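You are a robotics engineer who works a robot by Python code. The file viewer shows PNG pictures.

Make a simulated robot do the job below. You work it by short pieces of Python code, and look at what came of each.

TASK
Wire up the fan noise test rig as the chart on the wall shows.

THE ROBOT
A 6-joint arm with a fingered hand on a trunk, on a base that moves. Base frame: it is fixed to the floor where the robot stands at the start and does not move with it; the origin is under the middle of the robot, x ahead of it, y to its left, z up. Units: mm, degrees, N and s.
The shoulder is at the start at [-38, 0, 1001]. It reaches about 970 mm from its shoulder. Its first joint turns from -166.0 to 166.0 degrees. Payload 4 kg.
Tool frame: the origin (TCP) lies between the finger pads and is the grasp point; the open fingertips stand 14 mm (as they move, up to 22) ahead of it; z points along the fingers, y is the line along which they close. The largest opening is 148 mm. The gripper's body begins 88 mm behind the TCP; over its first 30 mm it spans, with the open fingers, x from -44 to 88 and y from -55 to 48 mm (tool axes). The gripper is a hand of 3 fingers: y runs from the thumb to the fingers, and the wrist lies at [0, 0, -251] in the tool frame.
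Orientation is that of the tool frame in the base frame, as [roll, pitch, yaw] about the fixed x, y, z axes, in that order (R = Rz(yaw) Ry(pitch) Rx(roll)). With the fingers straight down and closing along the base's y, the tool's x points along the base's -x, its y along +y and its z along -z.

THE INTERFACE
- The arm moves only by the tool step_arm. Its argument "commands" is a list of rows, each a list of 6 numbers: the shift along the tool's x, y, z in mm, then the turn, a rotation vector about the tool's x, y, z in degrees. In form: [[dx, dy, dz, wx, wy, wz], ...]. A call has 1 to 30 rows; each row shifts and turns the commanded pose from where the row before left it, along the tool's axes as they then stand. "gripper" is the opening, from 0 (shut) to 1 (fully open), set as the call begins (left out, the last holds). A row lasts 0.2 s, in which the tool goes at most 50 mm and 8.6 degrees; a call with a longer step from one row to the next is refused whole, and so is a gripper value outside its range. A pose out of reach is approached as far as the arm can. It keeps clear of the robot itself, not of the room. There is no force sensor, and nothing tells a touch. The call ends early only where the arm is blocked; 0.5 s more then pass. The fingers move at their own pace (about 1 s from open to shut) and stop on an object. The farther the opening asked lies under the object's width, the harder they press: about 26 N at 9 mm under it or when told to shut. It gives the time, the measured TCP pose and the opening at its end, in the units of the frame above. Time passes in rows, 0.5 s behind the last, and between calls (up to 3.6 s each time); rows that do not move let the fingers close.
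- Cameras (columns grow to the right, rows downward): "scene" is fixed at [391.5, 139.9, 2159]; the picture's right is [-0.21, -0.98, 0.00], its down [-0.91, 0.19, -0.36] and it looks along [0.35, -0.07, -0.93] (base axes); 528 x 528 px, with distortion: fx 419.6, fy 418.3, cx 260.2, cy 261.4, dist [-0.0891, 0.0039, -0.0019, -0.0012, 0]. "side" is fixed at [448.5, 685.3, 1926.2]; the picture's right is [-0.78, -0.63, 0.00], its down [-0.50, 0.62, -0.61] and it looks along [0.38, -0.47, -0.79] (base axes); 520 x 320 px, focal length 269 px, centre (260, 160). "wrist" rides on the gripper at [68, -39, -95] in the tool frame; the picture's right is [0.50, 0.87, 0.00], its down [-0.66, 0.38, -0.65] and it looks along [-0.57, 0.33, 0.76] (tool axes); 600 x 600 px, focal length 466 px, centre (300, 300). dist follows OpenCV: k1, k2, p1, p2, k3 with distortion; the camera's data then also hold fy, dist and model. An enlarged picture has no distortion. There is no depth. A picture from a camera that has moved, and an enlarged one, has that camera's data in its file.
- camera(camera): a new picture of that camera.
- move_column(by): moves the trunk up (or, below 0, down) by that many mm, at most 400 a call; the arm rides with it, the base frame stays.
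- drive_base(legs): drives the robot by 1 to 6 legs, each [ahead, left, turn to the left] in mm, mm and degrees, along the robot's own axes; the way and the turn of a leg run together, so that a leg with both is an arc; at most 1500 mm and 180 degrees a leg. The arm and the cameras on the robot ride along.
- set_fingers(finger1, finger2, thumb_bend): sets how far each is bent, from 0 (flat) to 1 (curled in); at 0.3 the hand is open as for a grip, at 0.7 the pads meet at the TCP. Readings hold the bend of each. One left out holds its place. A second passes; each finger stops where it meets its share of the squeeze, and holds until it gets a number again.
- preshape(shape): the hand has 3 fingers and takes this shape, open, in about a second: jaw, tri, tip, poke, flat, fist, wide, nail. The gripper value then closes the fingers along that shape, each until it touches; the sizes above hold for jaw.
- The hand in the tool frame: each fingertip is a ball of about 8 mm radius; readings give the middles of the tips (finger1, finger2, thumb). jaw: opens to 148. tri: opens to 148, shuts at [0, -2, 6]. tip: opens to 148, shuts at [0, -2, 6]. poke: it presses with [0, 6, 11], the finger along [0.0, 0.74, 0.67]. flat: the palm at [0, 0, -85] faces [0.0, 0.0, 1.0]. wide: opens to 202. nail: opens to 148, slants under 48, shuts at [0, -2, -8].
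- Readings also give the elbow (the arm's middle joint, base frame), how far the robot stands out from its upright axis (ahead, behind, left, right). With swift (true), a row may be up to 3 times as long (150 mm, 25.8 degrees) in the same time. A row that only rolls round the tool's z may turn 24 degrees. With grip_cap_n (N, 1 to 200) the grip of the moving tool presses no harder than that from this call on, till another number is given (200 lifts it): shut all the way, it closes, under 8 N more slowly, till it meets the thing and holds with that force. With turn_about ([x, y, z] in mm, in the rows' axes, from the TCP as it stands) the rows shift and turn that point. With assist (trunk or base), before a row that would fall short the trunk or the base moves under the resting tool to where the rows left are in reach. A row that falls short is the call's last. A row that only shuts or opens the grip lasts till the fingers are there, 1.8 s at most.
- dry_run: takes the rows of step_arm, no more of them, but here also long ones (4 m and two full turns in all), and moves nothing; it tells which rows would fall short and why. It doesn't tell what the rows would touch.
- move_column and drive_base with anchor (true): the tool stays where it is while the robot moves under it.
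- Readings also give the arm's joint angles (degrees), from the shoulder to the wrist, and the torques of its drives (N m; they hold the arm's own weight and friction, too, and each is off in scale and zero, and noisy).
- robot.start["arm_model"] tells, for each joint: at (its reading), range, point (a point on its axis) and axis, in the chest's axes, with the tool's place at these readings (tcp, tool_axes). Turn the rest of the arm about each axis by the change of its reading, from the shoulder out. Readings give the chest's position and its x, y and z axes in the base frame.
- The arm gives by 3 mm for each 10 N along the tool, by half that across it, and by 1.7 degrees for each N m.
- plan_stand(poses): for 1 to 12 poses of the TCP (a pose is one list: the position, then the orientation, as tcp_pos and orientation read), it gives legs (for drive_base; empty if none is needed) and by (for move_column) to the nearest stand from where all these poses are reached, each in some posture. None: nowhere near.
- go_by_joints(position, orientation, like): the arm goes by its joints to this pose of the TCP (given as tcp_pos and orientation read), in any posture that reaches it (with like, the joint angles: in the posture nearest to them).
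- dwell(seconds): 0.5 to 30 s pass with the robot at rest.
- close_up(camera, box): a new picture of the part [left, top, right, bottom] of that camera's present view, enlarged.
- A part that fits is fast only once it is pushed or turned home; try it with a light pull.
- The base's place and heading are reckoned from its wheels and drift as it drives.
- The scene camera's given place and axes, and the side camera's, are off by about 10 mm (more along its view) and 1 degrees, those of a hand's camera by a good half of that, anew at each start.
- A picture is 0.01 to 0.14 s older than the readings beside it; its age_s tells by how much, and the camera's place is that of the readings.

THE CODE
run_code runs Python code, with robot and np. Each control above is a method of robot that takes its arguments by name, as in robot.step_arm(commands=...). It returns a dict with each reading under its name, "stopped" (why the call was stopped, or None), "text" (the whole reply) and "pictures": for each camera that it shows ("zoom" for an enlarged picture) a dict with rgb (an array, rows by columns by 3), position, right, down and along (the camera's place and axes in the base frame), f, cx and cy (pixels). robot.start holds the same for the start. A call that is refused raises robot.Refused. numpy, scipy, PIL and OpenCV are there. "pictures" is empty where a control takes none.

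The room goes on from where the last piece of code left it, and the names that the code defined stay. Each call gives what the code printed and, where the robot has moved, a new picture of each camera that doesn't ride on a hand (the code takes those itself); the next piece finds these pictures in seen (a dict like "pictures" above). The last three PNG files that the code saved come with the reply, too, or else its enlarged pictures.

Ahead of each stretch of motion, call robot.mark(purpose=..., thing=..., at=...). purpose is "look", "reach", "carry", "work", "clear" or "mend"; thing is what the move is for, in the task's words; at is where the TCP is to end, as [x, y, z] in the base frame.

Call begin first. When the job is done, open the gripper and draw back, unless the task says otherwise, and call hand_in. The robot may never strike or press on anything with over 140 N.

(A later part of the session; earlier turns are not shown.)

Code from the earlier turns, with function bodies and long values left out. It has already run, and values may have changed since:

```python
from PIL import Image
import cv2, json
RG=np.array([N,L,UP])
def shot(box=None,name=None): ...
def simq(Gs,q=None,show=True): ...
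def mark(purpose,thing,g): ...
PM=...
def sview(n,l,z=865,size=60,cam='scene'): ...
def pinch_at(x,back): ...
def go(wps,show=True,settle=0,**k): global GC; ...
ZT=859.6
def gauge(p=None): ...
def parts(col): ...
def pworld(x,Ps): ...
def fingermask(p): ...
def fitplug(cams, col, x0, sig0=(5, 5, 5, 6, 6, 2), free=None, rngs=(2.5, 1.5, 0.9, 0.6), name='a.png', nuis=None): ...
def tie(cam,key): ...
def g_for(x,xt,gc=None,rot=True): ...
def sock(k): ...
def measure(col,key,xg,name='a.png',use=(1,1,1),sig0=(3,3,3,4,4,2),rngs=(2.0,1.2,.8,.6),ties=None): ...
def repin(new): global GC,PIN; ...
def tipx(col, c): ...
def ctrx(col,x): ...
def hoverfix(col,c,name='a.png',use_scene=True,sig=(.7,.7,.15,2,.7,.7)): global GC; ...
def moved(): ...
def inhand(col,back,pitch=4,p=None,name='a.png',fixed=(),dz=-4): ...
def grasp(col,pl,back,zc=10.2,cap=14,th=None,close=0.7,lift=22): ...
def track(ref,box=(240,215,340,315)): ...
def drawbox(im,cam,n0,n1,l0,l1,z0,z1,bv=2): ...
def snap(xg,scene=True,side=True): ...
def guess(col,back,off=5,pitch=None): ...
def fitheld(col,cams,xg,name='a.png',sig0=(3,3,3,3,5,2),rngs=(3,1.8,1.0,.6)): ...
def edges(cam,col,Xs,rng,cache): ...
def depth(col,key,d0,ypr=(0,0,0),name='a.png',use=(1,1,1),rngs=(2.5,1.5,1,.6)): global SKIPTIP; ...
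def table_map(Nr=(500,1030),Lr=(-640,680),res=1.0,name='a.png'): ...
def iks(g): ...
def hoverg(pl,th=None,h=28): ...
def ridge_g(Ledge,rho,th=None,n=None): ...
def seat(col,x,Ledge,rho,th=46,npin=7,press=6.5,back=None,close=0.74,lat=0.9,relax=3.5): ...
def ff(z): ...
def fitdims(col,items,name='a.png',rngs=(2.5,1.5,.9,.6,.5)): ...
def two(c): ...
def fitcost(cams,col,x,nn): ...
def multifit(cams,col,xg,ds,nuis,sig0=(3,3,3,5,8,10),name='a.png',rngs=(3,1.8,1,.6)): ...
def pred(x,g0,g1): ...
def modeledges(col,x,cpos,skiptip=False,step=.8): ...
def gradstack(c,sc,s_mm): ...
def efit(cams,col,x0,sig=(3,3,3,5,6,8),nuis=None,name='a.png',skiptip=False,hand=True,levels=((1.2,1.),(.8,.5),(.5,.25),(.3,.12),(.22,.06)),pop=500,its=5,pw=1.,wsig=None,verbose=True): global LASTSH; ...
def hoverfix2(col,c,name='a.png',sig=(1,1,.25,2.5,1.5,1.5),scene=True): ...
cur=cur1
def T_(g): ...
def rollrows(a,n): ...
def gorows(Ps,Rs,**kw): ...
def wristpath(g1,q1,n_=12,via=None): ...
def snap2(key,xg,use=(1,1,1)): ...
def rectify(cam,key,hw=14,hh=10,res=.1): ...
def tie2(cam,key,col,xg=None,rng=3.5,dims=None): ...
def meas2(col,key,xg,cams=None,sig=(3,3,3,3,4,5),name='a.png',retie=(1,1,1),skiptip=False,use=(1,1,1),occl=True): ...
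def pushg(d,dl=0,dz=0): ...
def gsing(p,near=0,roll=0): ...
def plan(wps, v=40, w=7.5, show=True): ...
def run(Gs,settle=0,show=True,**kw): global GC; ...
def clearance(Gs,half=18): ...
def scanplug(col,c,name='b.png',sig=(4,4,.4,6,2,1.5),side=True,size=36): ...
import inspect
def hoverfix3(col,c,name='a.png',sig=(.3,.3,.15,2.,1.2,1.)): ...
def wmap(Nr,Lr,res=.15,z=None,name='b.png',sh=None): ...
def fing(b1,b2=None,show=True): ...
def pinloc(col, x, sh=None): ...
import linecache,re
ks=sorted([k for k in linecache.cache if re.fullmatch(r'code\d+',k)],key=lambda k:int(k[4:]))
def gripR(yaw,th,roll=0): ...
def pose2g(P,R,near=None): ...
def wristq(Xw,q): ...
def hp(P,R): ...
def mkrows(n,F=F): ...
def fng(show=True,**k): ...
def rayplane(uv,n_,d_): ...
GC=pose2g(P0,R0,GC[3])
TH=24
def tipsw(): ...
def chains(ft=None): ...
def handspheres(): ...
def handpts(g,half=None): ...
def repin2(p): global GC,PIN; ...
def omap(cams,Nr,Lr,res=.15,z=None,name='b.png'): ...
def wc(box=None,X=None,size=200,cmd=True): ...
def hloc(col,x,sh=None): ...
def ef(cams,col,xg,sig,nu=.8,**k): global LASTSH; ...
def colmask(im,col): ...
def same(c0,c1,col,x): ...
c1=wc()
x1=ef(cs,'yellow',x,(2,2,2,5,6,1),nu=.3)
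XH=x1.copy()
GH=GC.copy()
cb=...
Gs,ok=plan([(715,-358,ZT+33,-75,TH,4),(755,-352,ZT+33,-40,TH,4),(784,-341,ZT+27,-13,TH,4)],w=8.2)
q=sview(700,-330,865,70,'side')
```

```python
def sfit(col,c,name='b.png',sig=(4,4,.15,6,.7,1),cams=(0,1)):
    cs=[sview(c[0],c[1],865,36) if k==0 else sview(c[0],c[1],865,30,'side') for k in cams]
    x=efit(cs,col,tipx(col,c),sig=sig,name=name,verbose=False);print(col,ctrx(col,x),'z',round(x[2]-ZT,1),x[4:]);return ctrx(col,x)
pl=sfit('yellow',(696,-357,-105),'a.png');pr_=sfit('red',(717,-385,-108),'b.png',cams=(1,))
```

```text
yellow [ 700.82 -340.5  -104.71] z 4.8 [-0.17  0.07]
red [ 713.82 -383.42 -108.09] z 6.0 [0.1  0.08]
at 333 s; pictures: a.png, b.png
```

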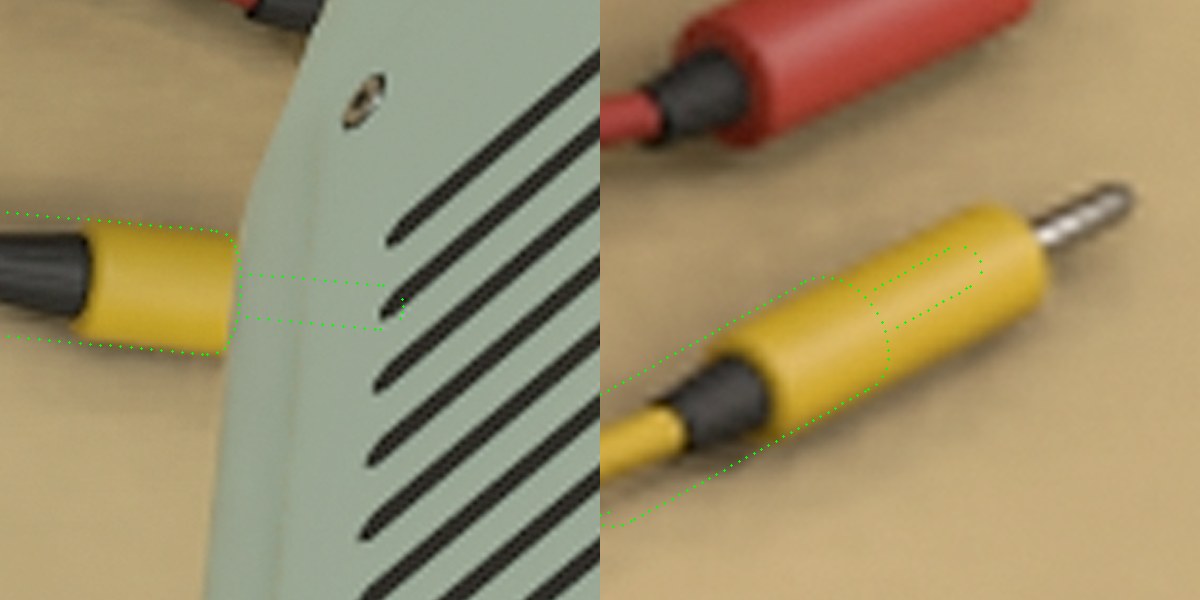

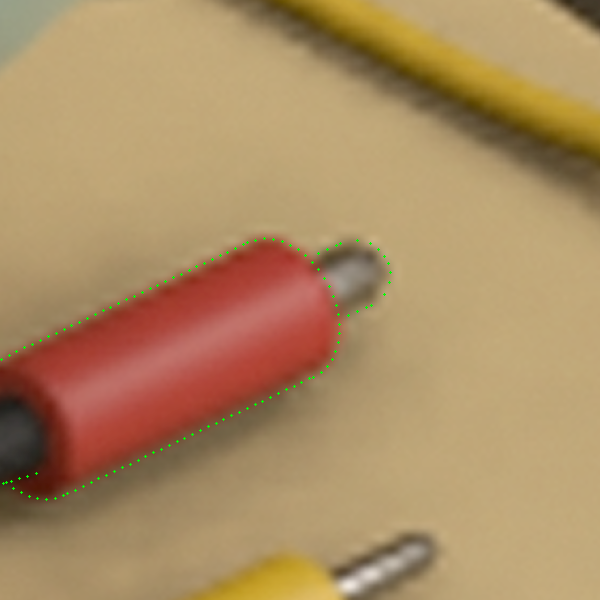

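```python
src=inspect.getsource(efit)
src=src.replace("def efit(","def efit(").replace("    def score(Z,E,G):\n","""    CM=[cv2.GaussianBlur(colscore(c['rgb'],col),(0,0),max(.5,.25*sc)) for c,sc in zip(cams,scs)];BP=bodypts(col)-pv
    def score(Z,E,G):
""").replace("            uv=uv*c['f']+[c['cx']-.5,c['cy']-.5];g=","""            Xb=np.einsum('nij,pj->npi',M,BP)+(o@A.T)[:,None];ub=(Xb[...,:2]/Xb[...,2:]*c['f']+[c['cx']-.5,c['cy']-.5]).astype(np.float32);tot+=CW*cv2.remap(CM[k],ub[...,0],ub[...,1],cv2.INTER_LINEAR,borderValue=0).mean(1)
            uv=uv*c['f']+[c['cx']-.5,c['cy']-.5];g=""").replace("    global LASTSH;LASTSH=sh[-1]","    global LASTSH,LASTSC;LASTSH=sh[-1];LASTSC=score(z[None],E,G)[0]")
CW=300
def bodypts(col):
    m=PM[col];b=np.array(m['b'])-1.2;xs=-m['t'][0]-.6-np.linspace(0,b[0],9);a=np.linspace(0,2*np.pi,12,endpoint=False)
    yz=np.c_[np.cos(a),np.sin(a)]*b[1]/2 if m['rnd'] else np.array([(i,j) for i in (-1,-.33,.33,1) for j in (-1,0,1) if abs(i)==1 or j])*b[1:]/2
    return np.array([(x_,*p) for x_ in xs for p in yz])
def colscore(im,col):
    # 0 on the plug's colour, on fingers and on the dark boot; -1 on anything else
    h=cv2.cvtColor(im,cv2.COLOR_RGB2HSV).astype(int);H,S_,V=h[...,0],h[...,1],h[...,2]
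    own={'yellow':(H>15)&(H<32)&(S_>150),'red':((H<9)|(H>170))&(S_>100),'blue':(H>104)&(H<122)&(S_>140),'white':(S_<WS)&(V>70)&(H<40)}[col]
    hand=((H>40)&(H<115))|(V<45)
    return np.where(own,0,np.where(hand,-.25,-1)).astype(np.float32)
WS=75;efit_old=efit;exec(src)
pl=sfit('yellow',(696,-357,-105),'a.png',cams=(1,));print(LASTSC)
im=np.hstack([c1['rgb'],np.repeat(((colscore(c1['rgb'],'yellow')+1)*255).astype(np.uint8)[...,None],3,2)]);Image.fromarray(im).save('b.png')
```

```text
yellow [ 695.84 -356.17 -106.09] z 4.6 [-0.73 -0.04]
192.45338465507217
at 333 s; pictures: a.png, b.png
```

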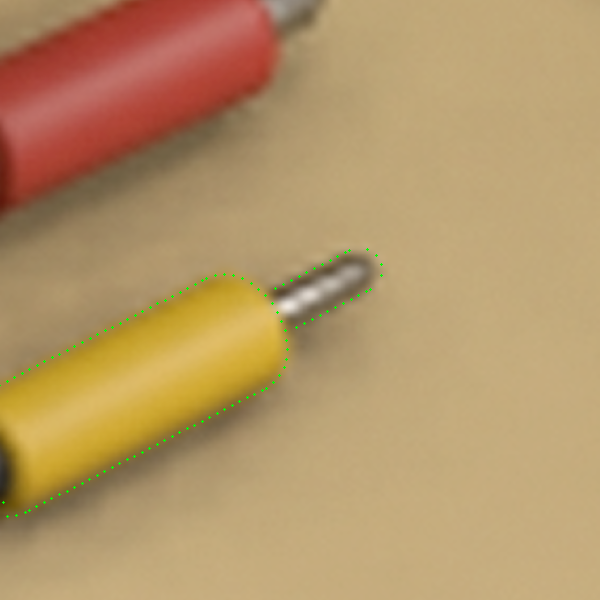

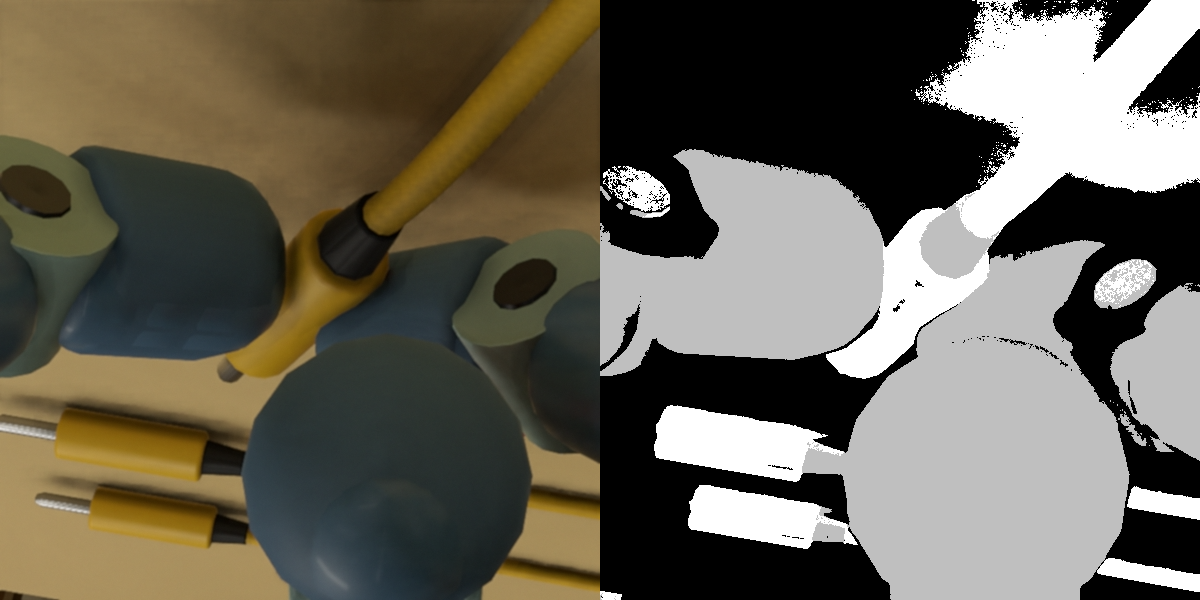

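```python
gh=np.array([*pinch_at(pl,7),ZT+22,pl[2],TH,4])
mark('mend','yellow plug for CONTROLLER HEAT',gh)
Gs,ok=plan([(740,-343,ZT+33,-60,TH,4),gh],w=8.2);run(Gs)
fng(a=.746,t=.54)
x=ef([sview(pl[0],pl[1],865,30,'side'),wc()],'yellow',tipx('yellow',pl),(.7,.7,.15,2,.7,1));print(ctrx('yellow',x))
```

```text
14 rows 1 0 every row is in reach []
t 336.5 g [ 697.48 -352.18  884.09 -105.83   24.16    4.02] err [-0.3  -2.73  2.49  0.25  0.16  0.02] q [ 17.3  12.   94.1 -23.7  59.2  11.7] tips [[0.4, 0.9, -2.9], [18.0, -10.4, -45.0]]
t 337.8 bend [0.75, 1.0, 0.56] [[-0.3, -0.1, -1.1], [18.0, -10.4, -45.0], [-0.6, -25.8, -2.7]] w 10.6
tip [ 687.7  -383.39  864.24] ypr [-106.73   -0.56   -0.15] shift [-1.04  0.66  0.07] 
  f1 [ 7.07 11.09 15.73] th [  6.98 -14.66  15.45] pin [ 6.09 -1.35 17.07]
[ 695.76 -356.58 -106.73]
at 338 s; pictures: scene, side, a.png
```

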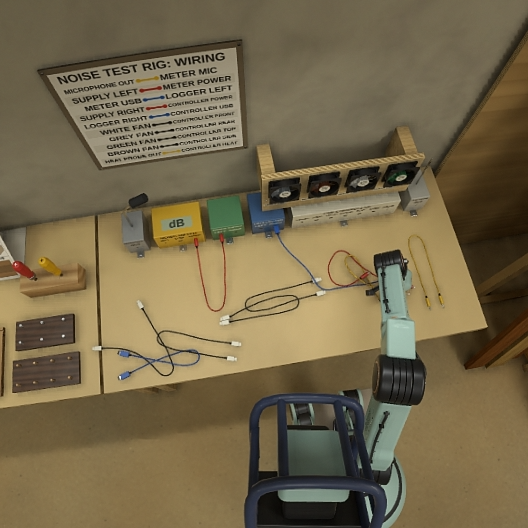

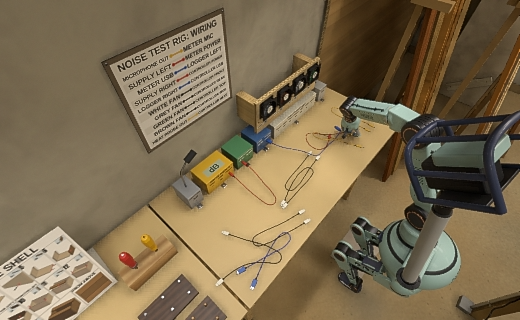

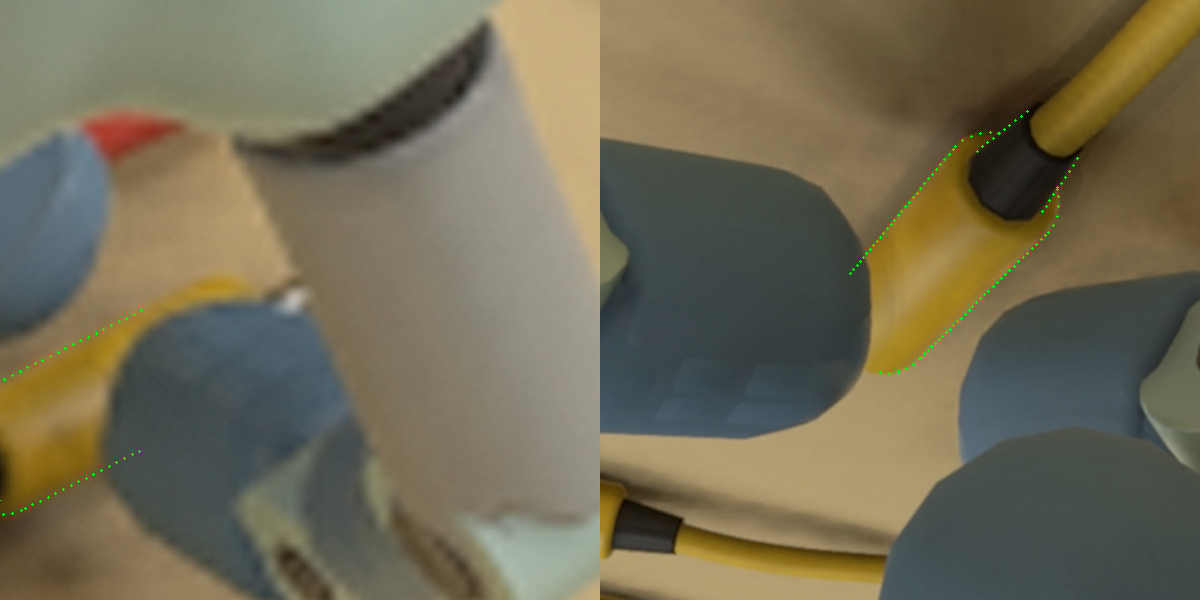

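```python
def fl(yaw): 
    a=np.radians(yaw);return np.array([np.cos(a),np.sin(a)]),np.array([-np.sin(a),np.cos(a)])
pl=ctrx('yellow',x);x0=tipx('yellow',pl);GC[:3]+=LASTSH;f_,s_=fl(pl[2])
gp=np.array([*(pinch_at(pl,4.5)-.5*s_),ZT+9.4,pl[2]-1.5,TH,4])
go([gp+[0,0,4,0,0,0],gp],cmd=True,v=5,w=6,grip_cap_n=6);print(cur['fingertips']);ca=wc()
fng(a=.758,t=.62);c0=wc();g0=GC.copy()
f2,s2=fl(pr_[2]);gped=np.array([*(pr_[:2]-4*s2-2*f2),ZT+16.8,pr_[2],TH,4]);d_=gped-g0
run(np.array([g0+[0,0,3,0,0,0],g0+[0,0,10,0,0,0],g0+d_*.25+[0,0,14,0,0,0],gped-d_*.2+[0,0,10,0,0,0],gped+[0,0,5,0,0,0],gped+[0,0,1.5,0,0,0],gped]));print(cur['bend'],cur['fingertips'],cur['width'])
xg=pred(x0,g0,GC);xg[2]=ZT+16;xg[:2]+=3*s2;cs=[sview(*xg[:3],30,'side'),wc()]
Image.fromarray(np.hstack([ca['rgb'],c0['rgb'],cs[1]['rgb']])).save('b.png')
x=ef(cs,'yellow',xg,(2,2,2,5,6,1),nu=.5)
```

```text
t 338.9 g [ 697.12 -353.9   870.61 -108.37   24.16    3.92] err [ 0.55 -1.77  1.61 -0.15  0.16 -0.08] q [ 17.5  13.5  93.8 -23.9  58.9  14. ] tips [[0.7, -0.1, 0.6], [18.0, -10.4, -45.0]]
[[0.7, -0.1, 0.6], [18.0, -10.4, -45.0], [-0.2, -25.7, -4.5]]
t 340.5 bend [0.75, 1.0, 0.59] [[-0.8, -0.2, 0.3], [18.0, -10.4, -45.0], [-0.1, -21.0, -2.8]] w 5.8
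t 342.4 g [ 710.45 -382.14  878.51 -108.27   24.26    3.92] err [-0.19 -1.86  2.11 -0.17  0.26 -0.08] q [ 20.3  16.4  88.  -22.6  60.6   9.9] tips [[-3.5, 1.0, -1.2], [18.0, -10.4, -45.0]]
[0.76, 1.0, 0.62] [[-3.5, 1.0, -1.2], [18.0, -10.4, -45.0], [0.5, -17.3, -1.9]] 2.9
tip [ 717.54 -409.22  864.17] ypr [-101.01  -18.76    0.15] shift [ 0.96 -0.58  1.15] 
  f1 [17.7   1.59  5.96] th [ 12.6  -15.98   1.89] pin [ 12.41 -11.25   4.11]
at 343 s; pictures: scene, side, b.png, a.png
```

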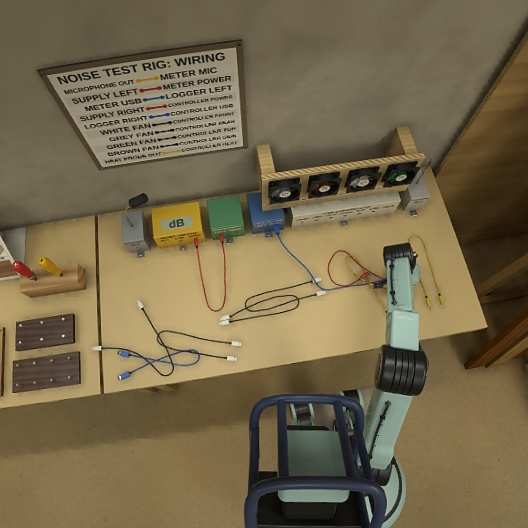

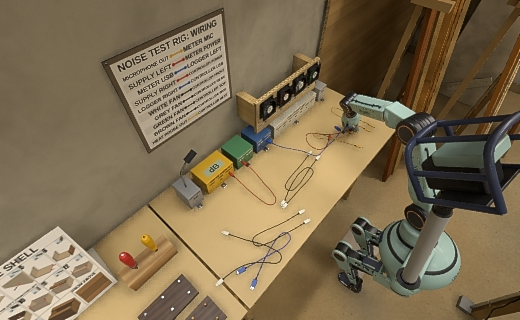

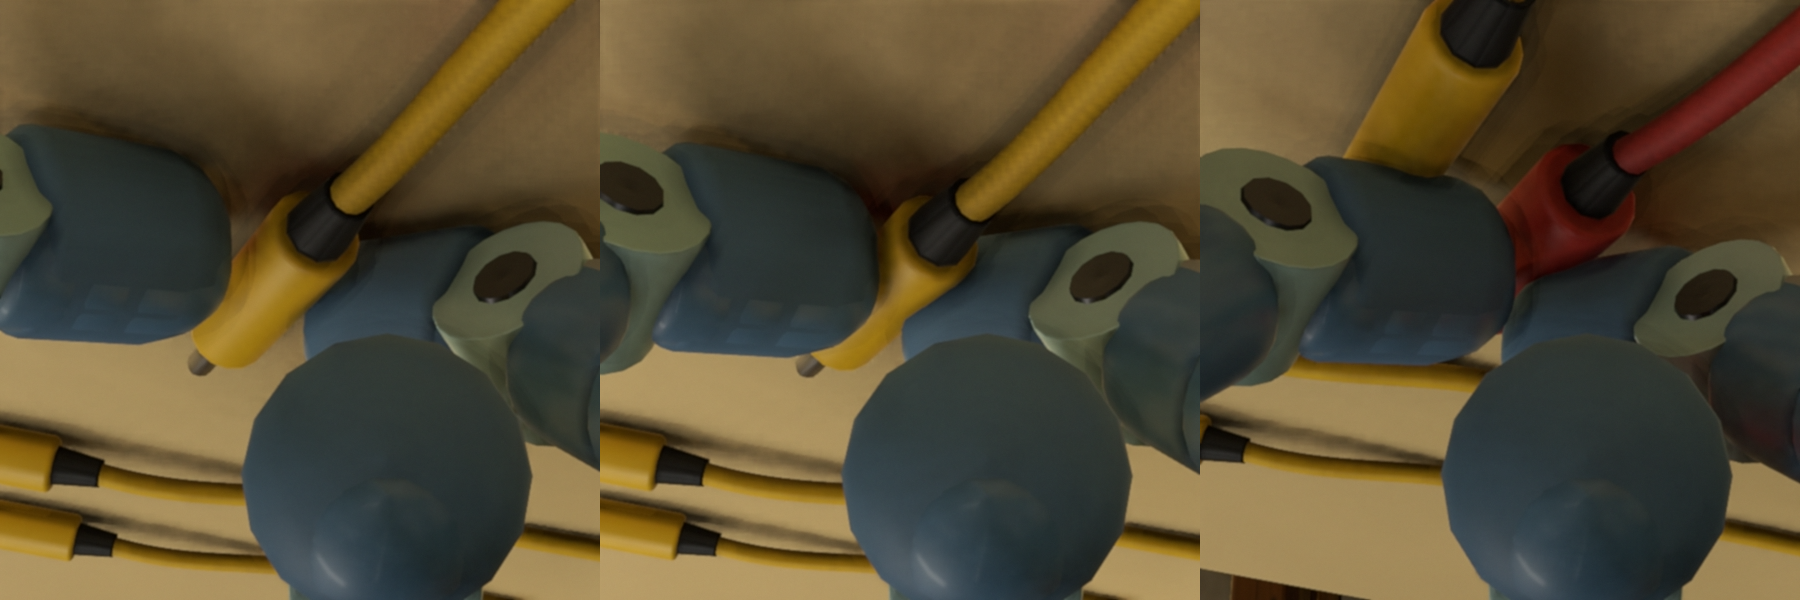

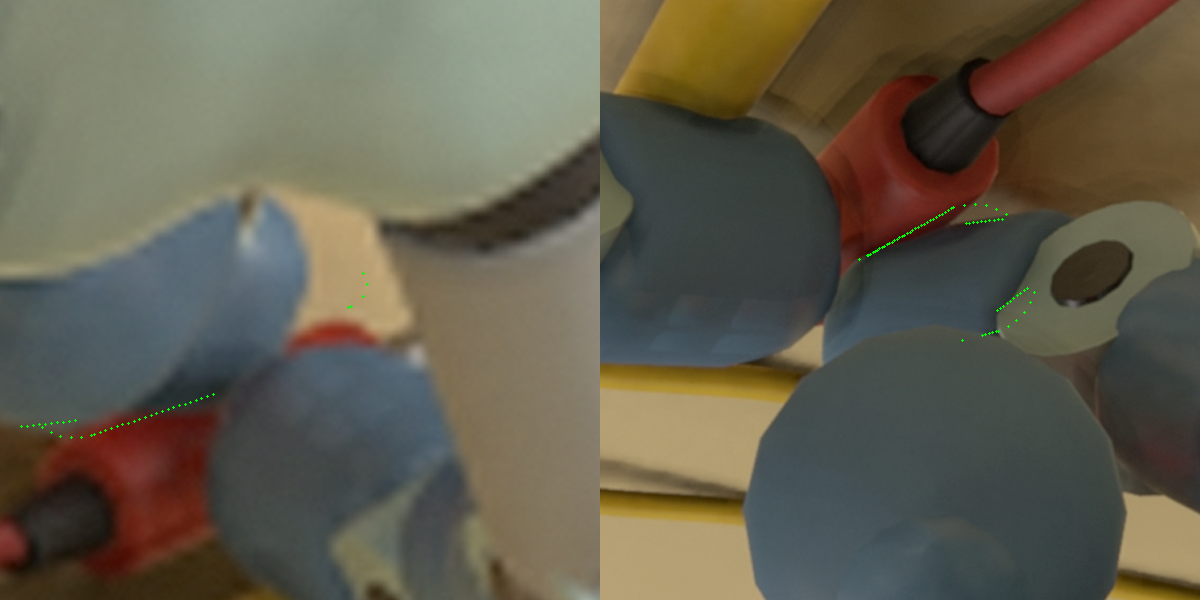

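```python
p=shot([0,0,600,600]);Image.fromarray(p['rgb']).resize((1000,1000),Image.BICUBIC).rotate(150,Image.BICUBIC).save('a.png')
q=sview(700,-370,865,40,'side');Image.fromarray(q['rgb']).resize((1040,640),Image.BICUBIC).save('b.png')
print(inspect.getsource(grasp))
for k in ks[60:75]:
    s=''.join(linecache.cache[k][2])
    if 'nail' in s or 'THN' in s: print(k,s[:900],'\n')
```

```text
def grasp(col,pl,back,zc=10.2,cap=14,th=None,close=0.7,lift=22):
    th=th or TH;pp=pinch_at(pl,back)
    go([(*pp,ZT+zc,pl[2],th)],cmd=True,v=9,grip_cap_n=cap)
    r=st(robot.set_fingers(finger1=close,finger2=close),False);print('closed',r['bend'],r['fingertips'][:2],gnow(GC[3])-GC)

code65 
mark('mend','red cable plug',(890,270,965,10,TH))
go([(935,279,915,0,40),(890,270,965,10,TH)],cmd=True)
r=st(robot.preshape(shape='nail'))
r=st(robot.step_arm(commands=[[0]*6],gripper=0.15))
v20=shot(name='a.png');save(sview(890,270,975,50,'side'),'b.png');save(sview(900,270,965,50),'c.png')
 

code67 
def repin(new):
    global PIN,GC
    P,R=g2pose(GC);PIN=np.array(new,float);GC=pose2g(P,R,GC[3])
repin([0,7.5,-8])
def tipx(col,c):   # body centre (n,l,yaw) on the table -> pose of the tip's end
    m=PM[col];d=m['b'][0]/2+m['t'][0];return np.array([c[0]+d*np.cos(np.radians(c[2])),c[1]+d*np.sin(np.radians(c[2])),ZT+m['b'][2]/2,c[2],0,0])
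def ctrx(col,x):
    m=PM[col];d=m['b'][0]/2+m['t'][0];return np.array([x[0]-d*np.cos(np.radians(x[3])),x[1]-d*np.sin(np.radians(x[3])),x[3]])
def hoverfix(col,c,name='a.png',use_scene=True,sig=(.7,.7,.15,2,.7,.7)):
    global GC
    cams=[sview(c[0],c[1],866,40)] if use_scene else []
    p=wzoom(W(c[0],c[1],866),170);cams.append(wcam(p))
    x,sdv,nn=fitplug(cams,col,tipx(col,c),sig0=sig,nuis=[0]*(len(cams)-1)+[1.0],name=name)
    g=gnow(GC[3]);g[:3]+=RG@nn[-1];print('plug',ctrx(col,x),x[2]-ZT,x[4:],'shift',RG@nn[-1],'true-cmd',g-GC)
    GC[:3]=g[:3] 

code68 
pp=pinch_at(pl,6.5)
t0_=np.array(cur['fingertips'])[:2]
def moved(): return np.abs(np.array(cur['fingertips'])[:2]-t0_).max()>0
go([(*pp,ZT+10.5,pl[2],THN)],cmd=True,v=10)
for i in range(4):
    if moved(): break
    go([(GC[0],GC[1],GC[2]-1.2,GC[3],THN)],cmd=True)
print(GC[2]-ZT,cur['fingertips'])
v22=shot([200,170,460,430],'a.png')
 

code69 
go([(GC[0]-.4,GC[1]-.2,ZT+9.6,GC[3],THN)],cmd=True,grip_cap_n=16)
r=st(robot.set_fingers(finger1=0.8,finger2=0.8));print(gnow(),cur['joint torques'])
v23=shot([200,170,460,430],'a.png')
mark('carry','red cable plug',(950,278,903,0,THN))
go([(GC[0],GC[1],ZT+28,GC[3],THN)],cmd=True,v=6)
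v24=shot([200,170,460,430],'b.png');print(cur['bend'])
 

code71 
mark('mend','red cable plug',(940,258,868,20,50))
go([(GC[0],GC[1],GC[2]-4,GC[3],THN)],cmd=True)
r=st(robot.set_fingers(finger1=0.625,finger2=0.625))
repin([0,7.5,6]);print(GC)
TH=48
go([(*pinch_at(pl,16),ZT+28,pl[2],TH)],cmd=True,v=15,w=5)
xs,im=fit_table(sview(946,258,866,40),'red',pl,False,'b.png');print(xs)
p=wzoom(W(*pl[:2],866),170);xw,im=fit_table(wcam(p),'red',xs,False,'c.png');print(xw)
at 343 s; pictures: a.png, b.png
```

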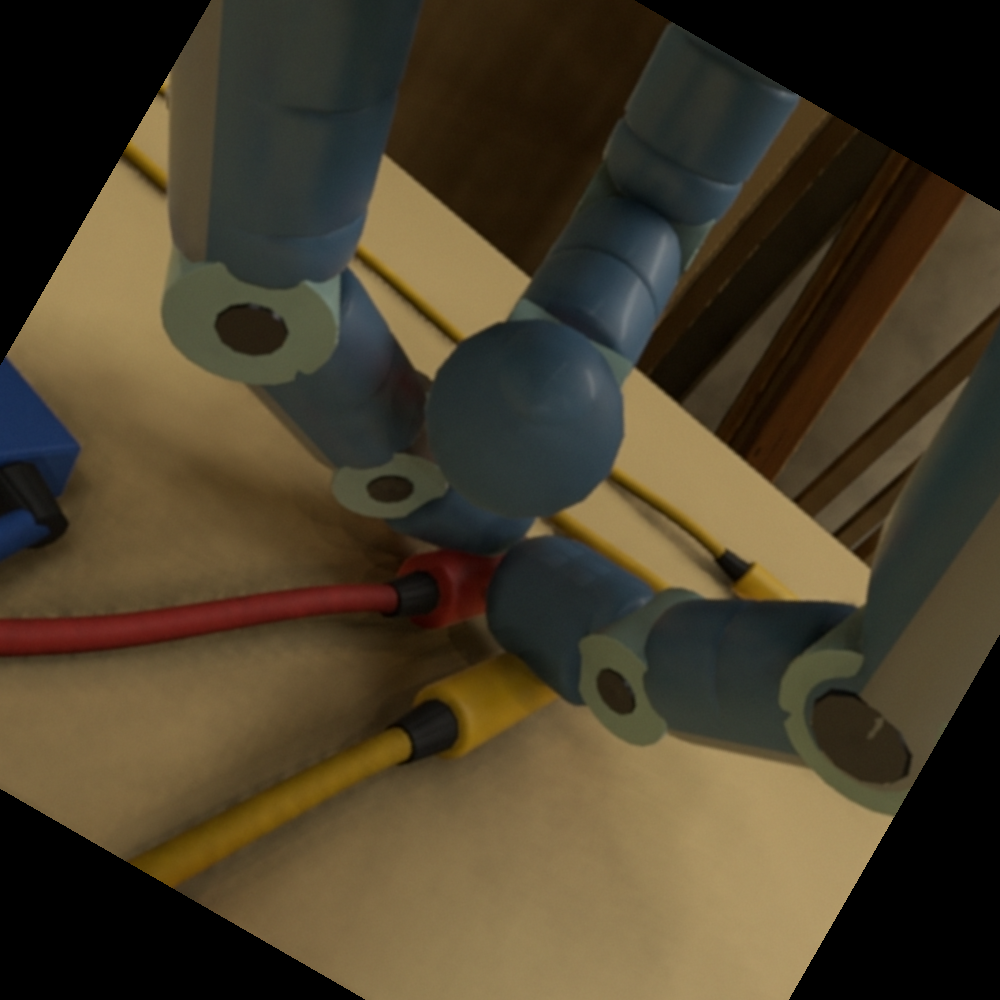

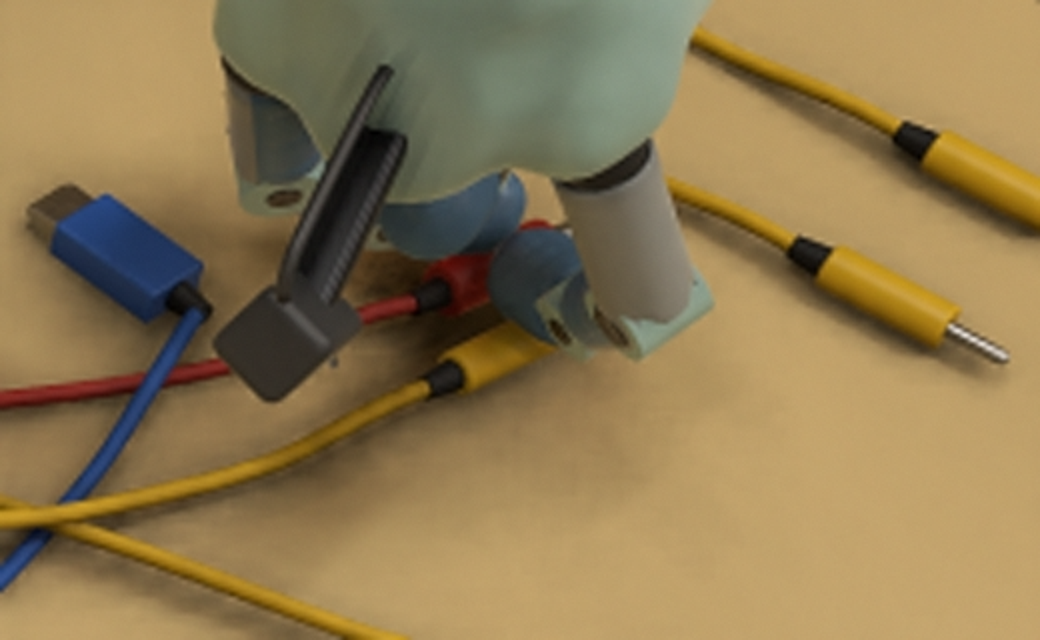

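```python
gh=np.array([*pinch_at(pl,8),ZT+22,pl[2],TH,4])
go([GC+[-1,2,6,0,0,0],gh],cmd=True,v=14,grip_cap_n=10)
fng(a=.745,t=.535)
x=ef([sview(pl[0],pl[1],865,30,'side'),wc()],'yellow',tipx('yellow',pl),(3,3,.15,4,.7,1),nu=.5);print(ctrx('yellow',x));shy=LASTSH.copy()
pr_=sfit('red',pr_,'b.png',cams=(1,))
```

```text
t 343.7 g [ 698.08 -350.9   880.57 -106.61   23.97    4.11] err [ 0.02 -1.98 -1.03  0.12 -0.03  0.11] q [ 17.3  12.4  93.6 -23.4  59.4  12.1] tips [[-0.6, -1.0, 0.2], [18.0, -10.4, -45.0]]
t 345.0 bend [0.74, 1.0, 0.54] [[-0.2, 0.3, 0.5], [18.0, -10.4, -45.0], [0.4, -29.3, -3.5]] w 14.2
tip [ 693.27 -393.24  864.43] ypr [-107.1    -0.35   -0.28] shift [-0.26  0.48 -0.69] 
  f1 [-0.65  4.03 13.39] th [ -2.65 -25.75  14.56] pin [-2.26 -8.92 16.16]
[ 701.5  -366.48 -107.1 ]
red [ 711.87 -365.31 -109.67] z 5.8 [-0.21  0.  ]
at 345 s; pictures: scene, side, a.png, b.png
```

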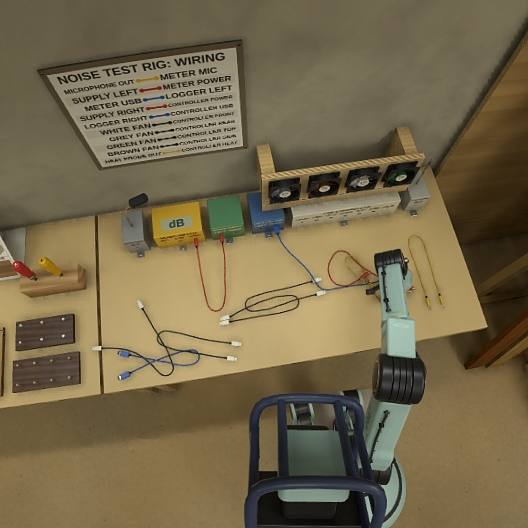

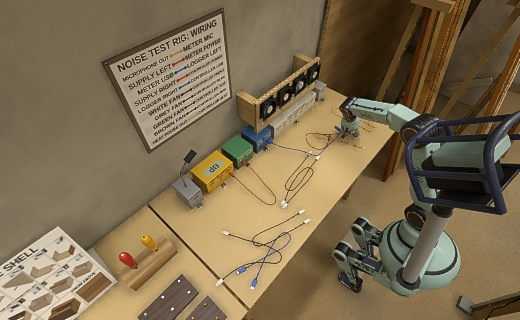

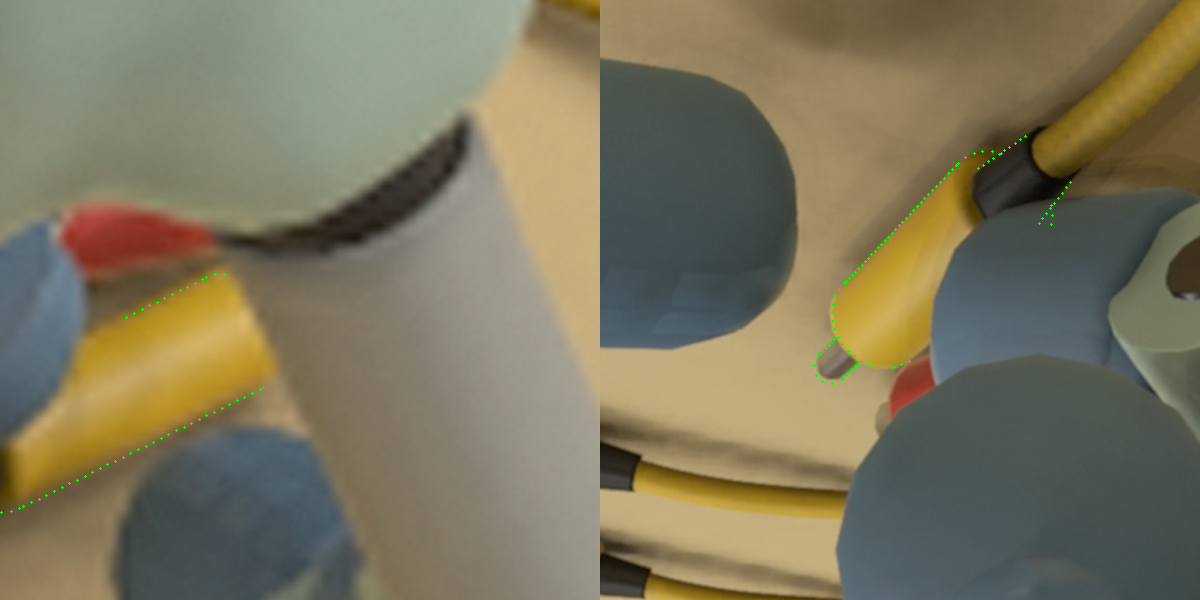

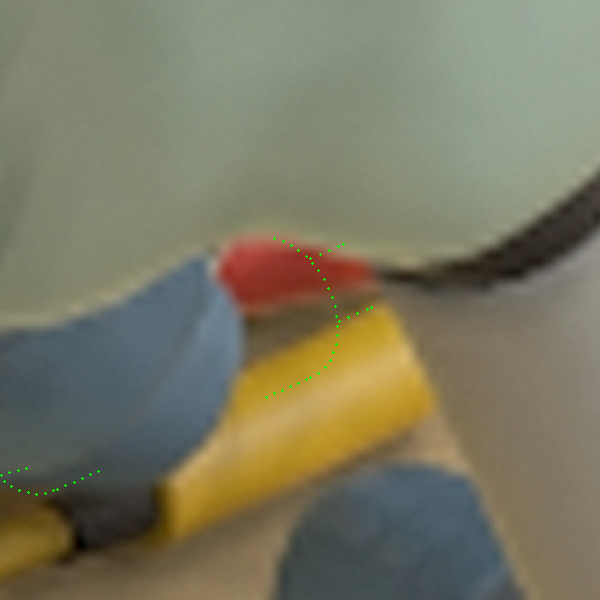

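```python
pl=ctrx('yellow',x);cw=wc(box=(0,0,600,600));cw['position']=cw['position']+shy@RG
omap([sview(705,-345,862,50,'side'),cw],(660,770),(-410,-290),z=ZT+3,name='a.png')
omap([sview(535,-340,860,50,'side'),sview(535,-340,860,60)],(500,570),(-400,-280),z=ZT,name='b.png')
q=sview(530,-330,850,24,'side');Image.fromarray(q['rgb']).resize((1040,640),Image.BICUBIC).save('c.png')
```

```text
at 345 s; pictures: a.png, b.png, c.png
```

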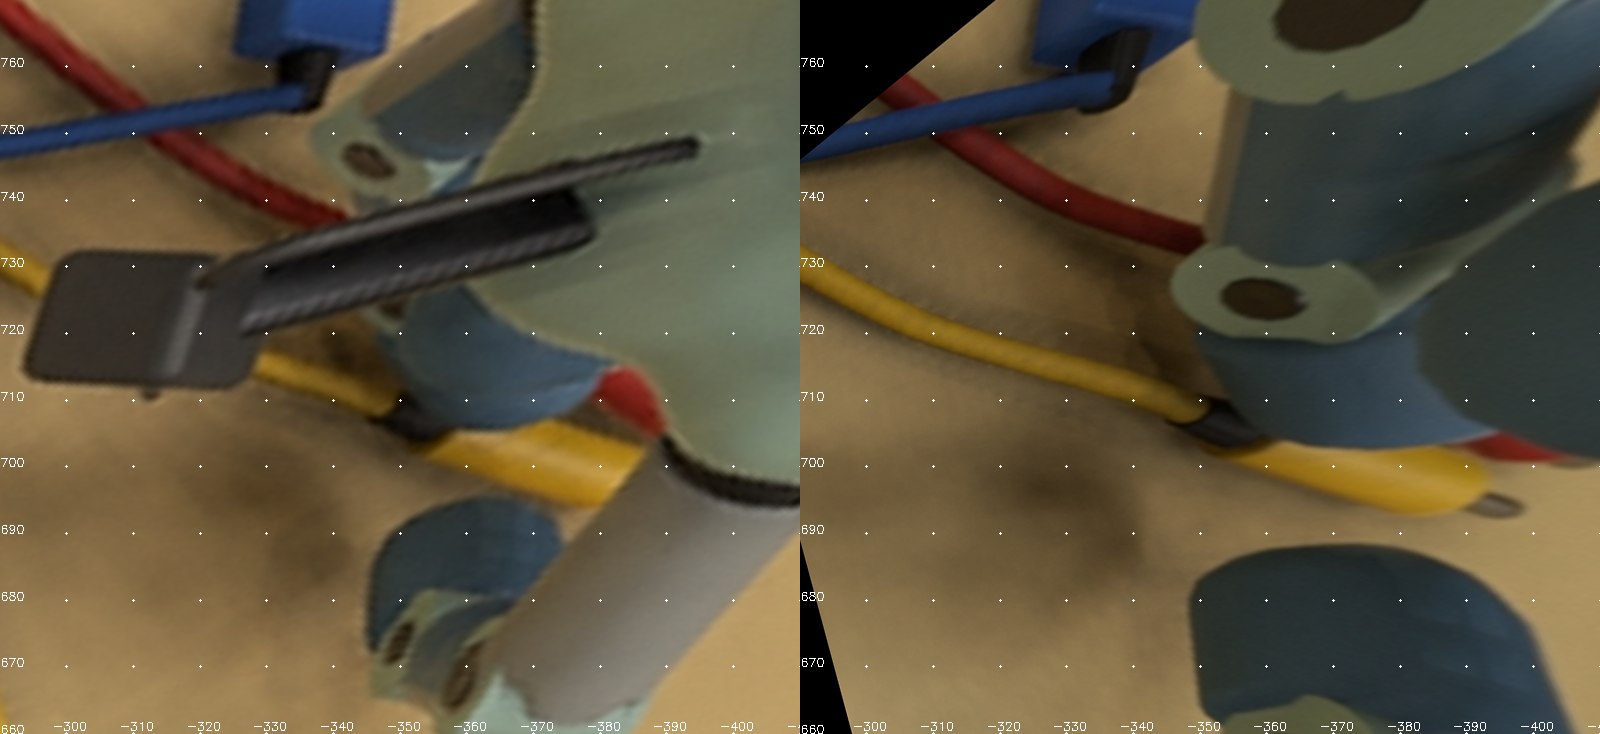

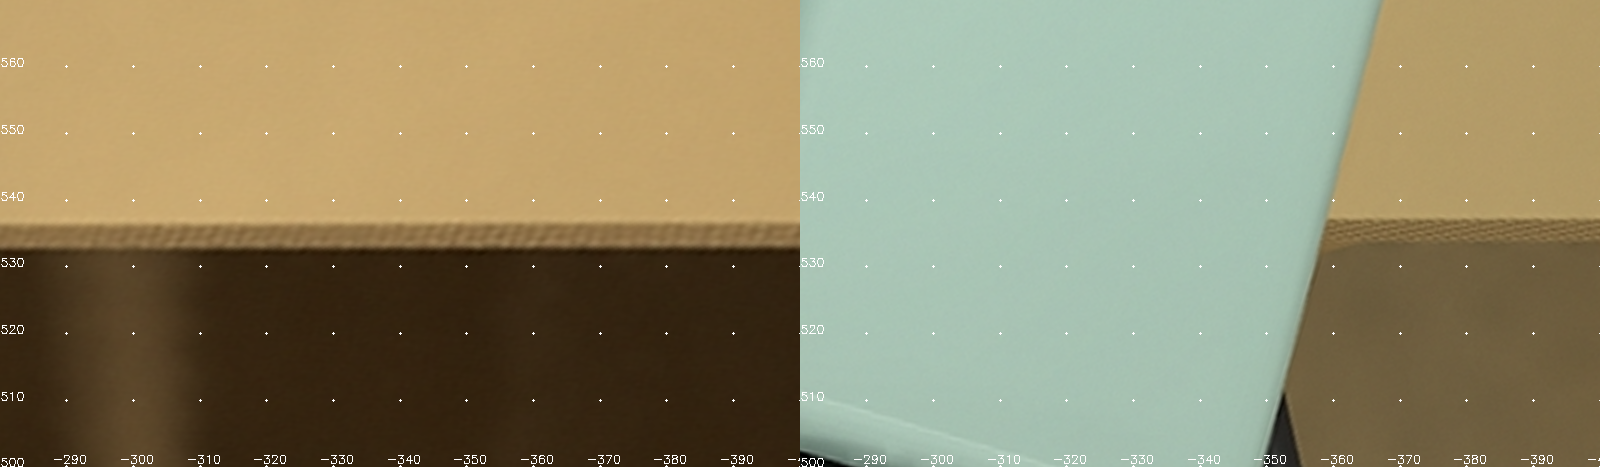

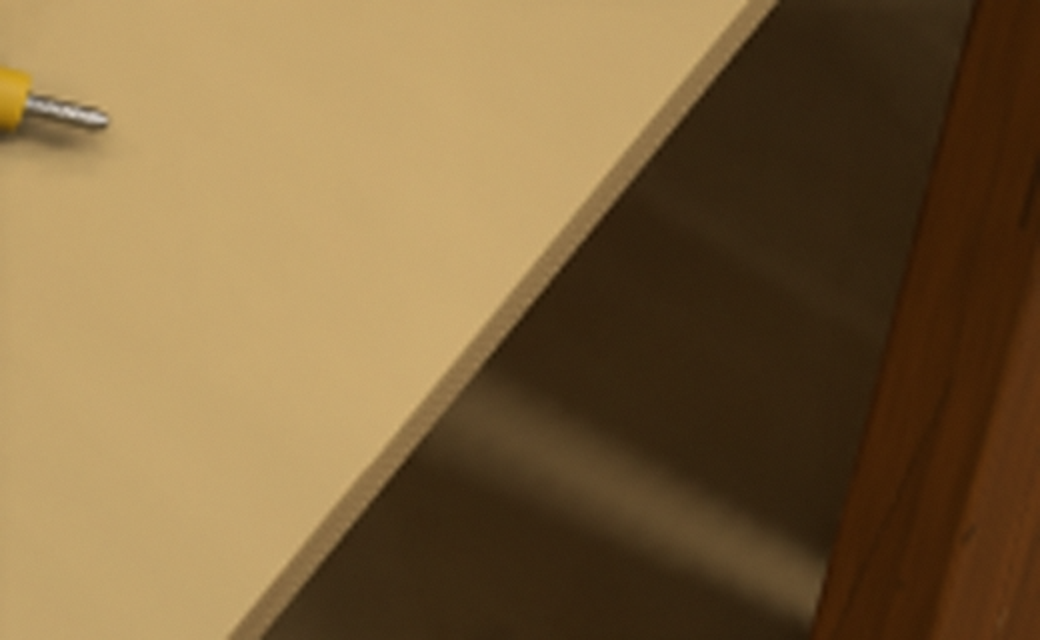

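```python
GC[:3]+=shy
ga=np.array([706,-347,ZT+10.6,-96,TH,4]);gb=np.array([691,-347,ZT+10.6,-98,TH,4])
go([ga+[-1,0,8,-3,0,0],ga,gb],cmd=True,v=6,w=6)
pl=np.array([692.,-366,-100.])
x=ef([sview(pl[0],pl[1],865,30,'side'),wc()],'yellow',tipx('yellow',pl),(3,3,.15,6,.7,1),nu=.5);print(ctrx('yellow',x));shy=LASTSH.copy()
q=sview(700,-370,865,40,'side');Image.fromarray(q['rgb']).resize((1040,640),Image.BICUBIC).save('b.png')
```

```text
t 347.1 g [ 691.03 -349.63  873.11  -98.09   23.96    3.93] err [ 0.03 -2.63  2.91 -0.09 -0.04 -0.07] q [ 17.7   9.8  99.3 -24.1  52.9   5.3] tips [[2.1, 0.1, -0.5], [18.0, -10.4, -45.0]]
tip [ 679.05 -388.74  863.98] ypr [-108.53   -0.97    0.07] shift [0.8  0.43 0.53] 
  f1 [-5.24 11.05  3.05] th [  0.42 -16.68   5.17] pin [-2.14 -1.31  6.  ]
[ 687.95 -362.19 -108.53]
at 347 s; pictures: scene, side, a.png, b.png
```

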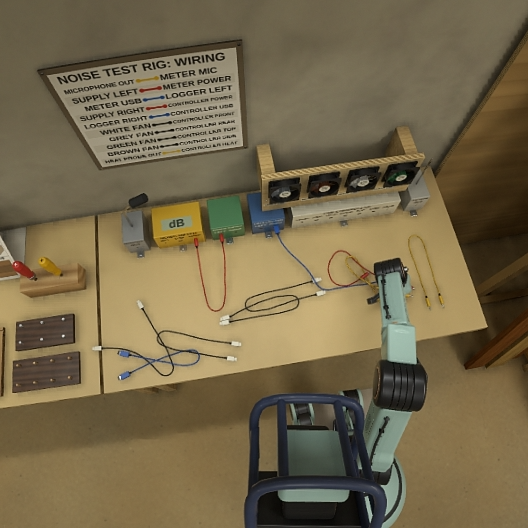

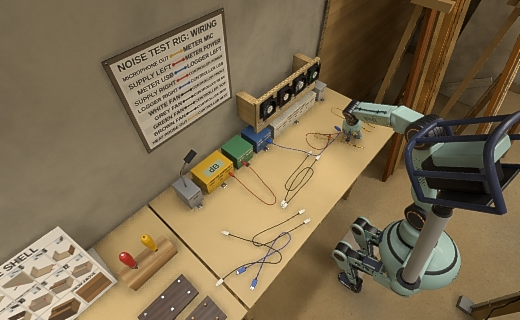

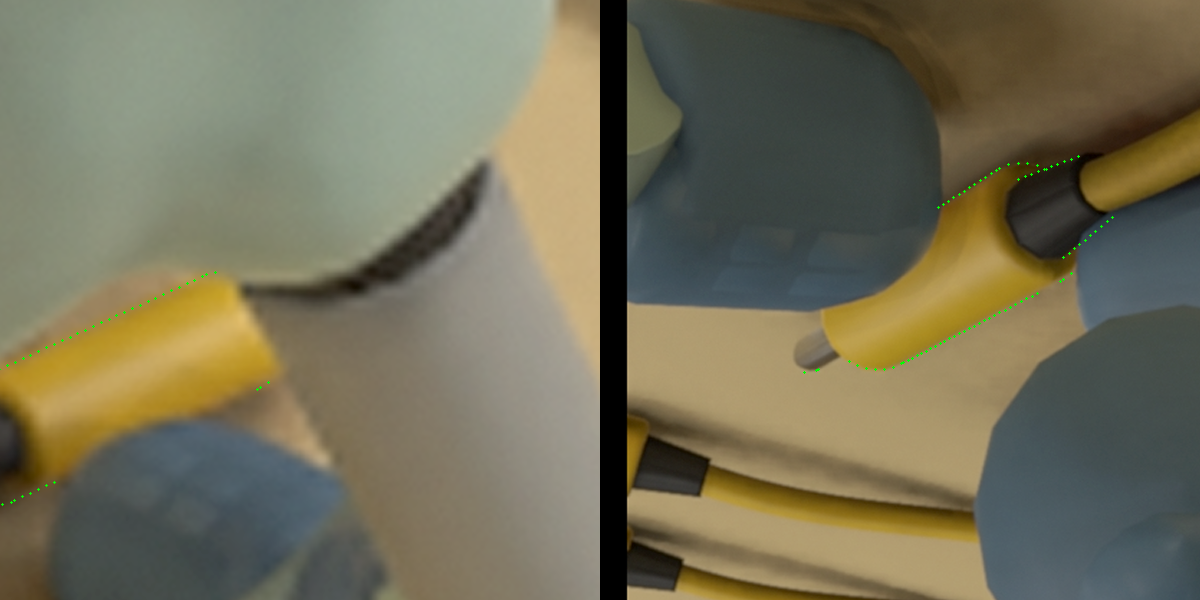

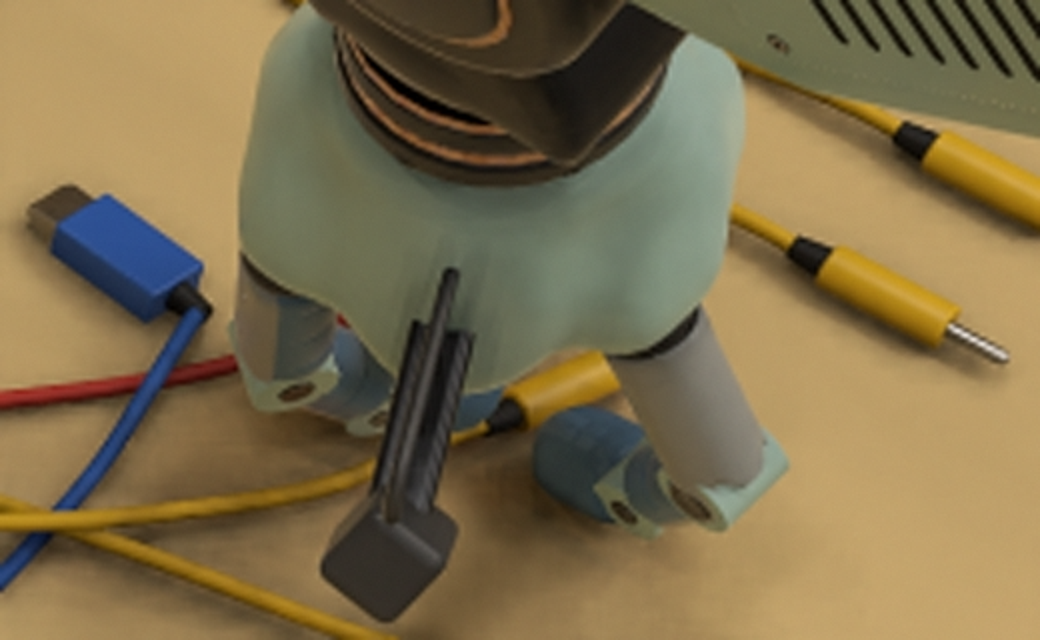

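```python
pl=ctrx('yellow',x);x0=tipx('yellow',pl);GC[:3]+=shy;f_,s_=fl(pl[2])
xr=efit(cs,'red',tipx('red',(713.8,-383.4,-108)),sig=(1.5,1.5,.15,3,.7,1),nuis=[0,1.],hand=False,name='c.png',verbose=False);print('red',ctrx('red',xr),LASTSH)
gp=np.array([*(pinch_at(pl,4.5)-.2*s_),ZT+9.4,pl[2]-1.5,TH,6.5])
go([gp+np.r_[-8*f_+1.5*s_,2.5,3,0,0],gp+np.r_[.7*s_,1.5,0,0,0],gp],cmd=True,v=5,w=6);print(cur['fingertips']);ca=wc()
fng(t=.595);c0=wc()
Image.fromarray(np.hstack([ca['rgb'],c0['rgb']])).save('b.png')
x=ef([sview(pl[0],pl[1],865,30,'side'),c0],'yellow',x0,(1.5,1.5,.15,4,.7,1),nu=.5)
```

```text
red [ 715.36 -384.5  -108.54] [-0.75 -0.62  2.38]
t 348.9 g [ 689.97 -360.73  869.79 -110.01   24.16    6.3 ] err [ 0.77 -2.87  0.79  0.02  0.16 -0.2 ] q [ 18.7  11.9  96.6 -24.5  56.   16.3] tips [[0.1, 0.6, -0.3], [18.0, -10.4, -45.0]]
[[0.1, 0.6, -0.3], [18.0, -10.4, -45.0], [0.2, -29.4, -4.9]]
t 350.3 bend [0.74, 1.0, 0.6] [[0.9, 2.8, 1.3], [18.0, -10.4, -45.0], [0.4, -18.1, -5.1]] w 5.5
tip [ 682.72 -383.87  864.16] ypr [-109.82   -0.55    0.25] shift [-0.9  -0.34  0.82] 
  f1 [16.98 12.2   2.2 ] th [14.72 -9.22  5.91] pin [15.9  -3.44  5.42]
at 351 s; pictures: scene, side, c.png, b.png, a.png
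```

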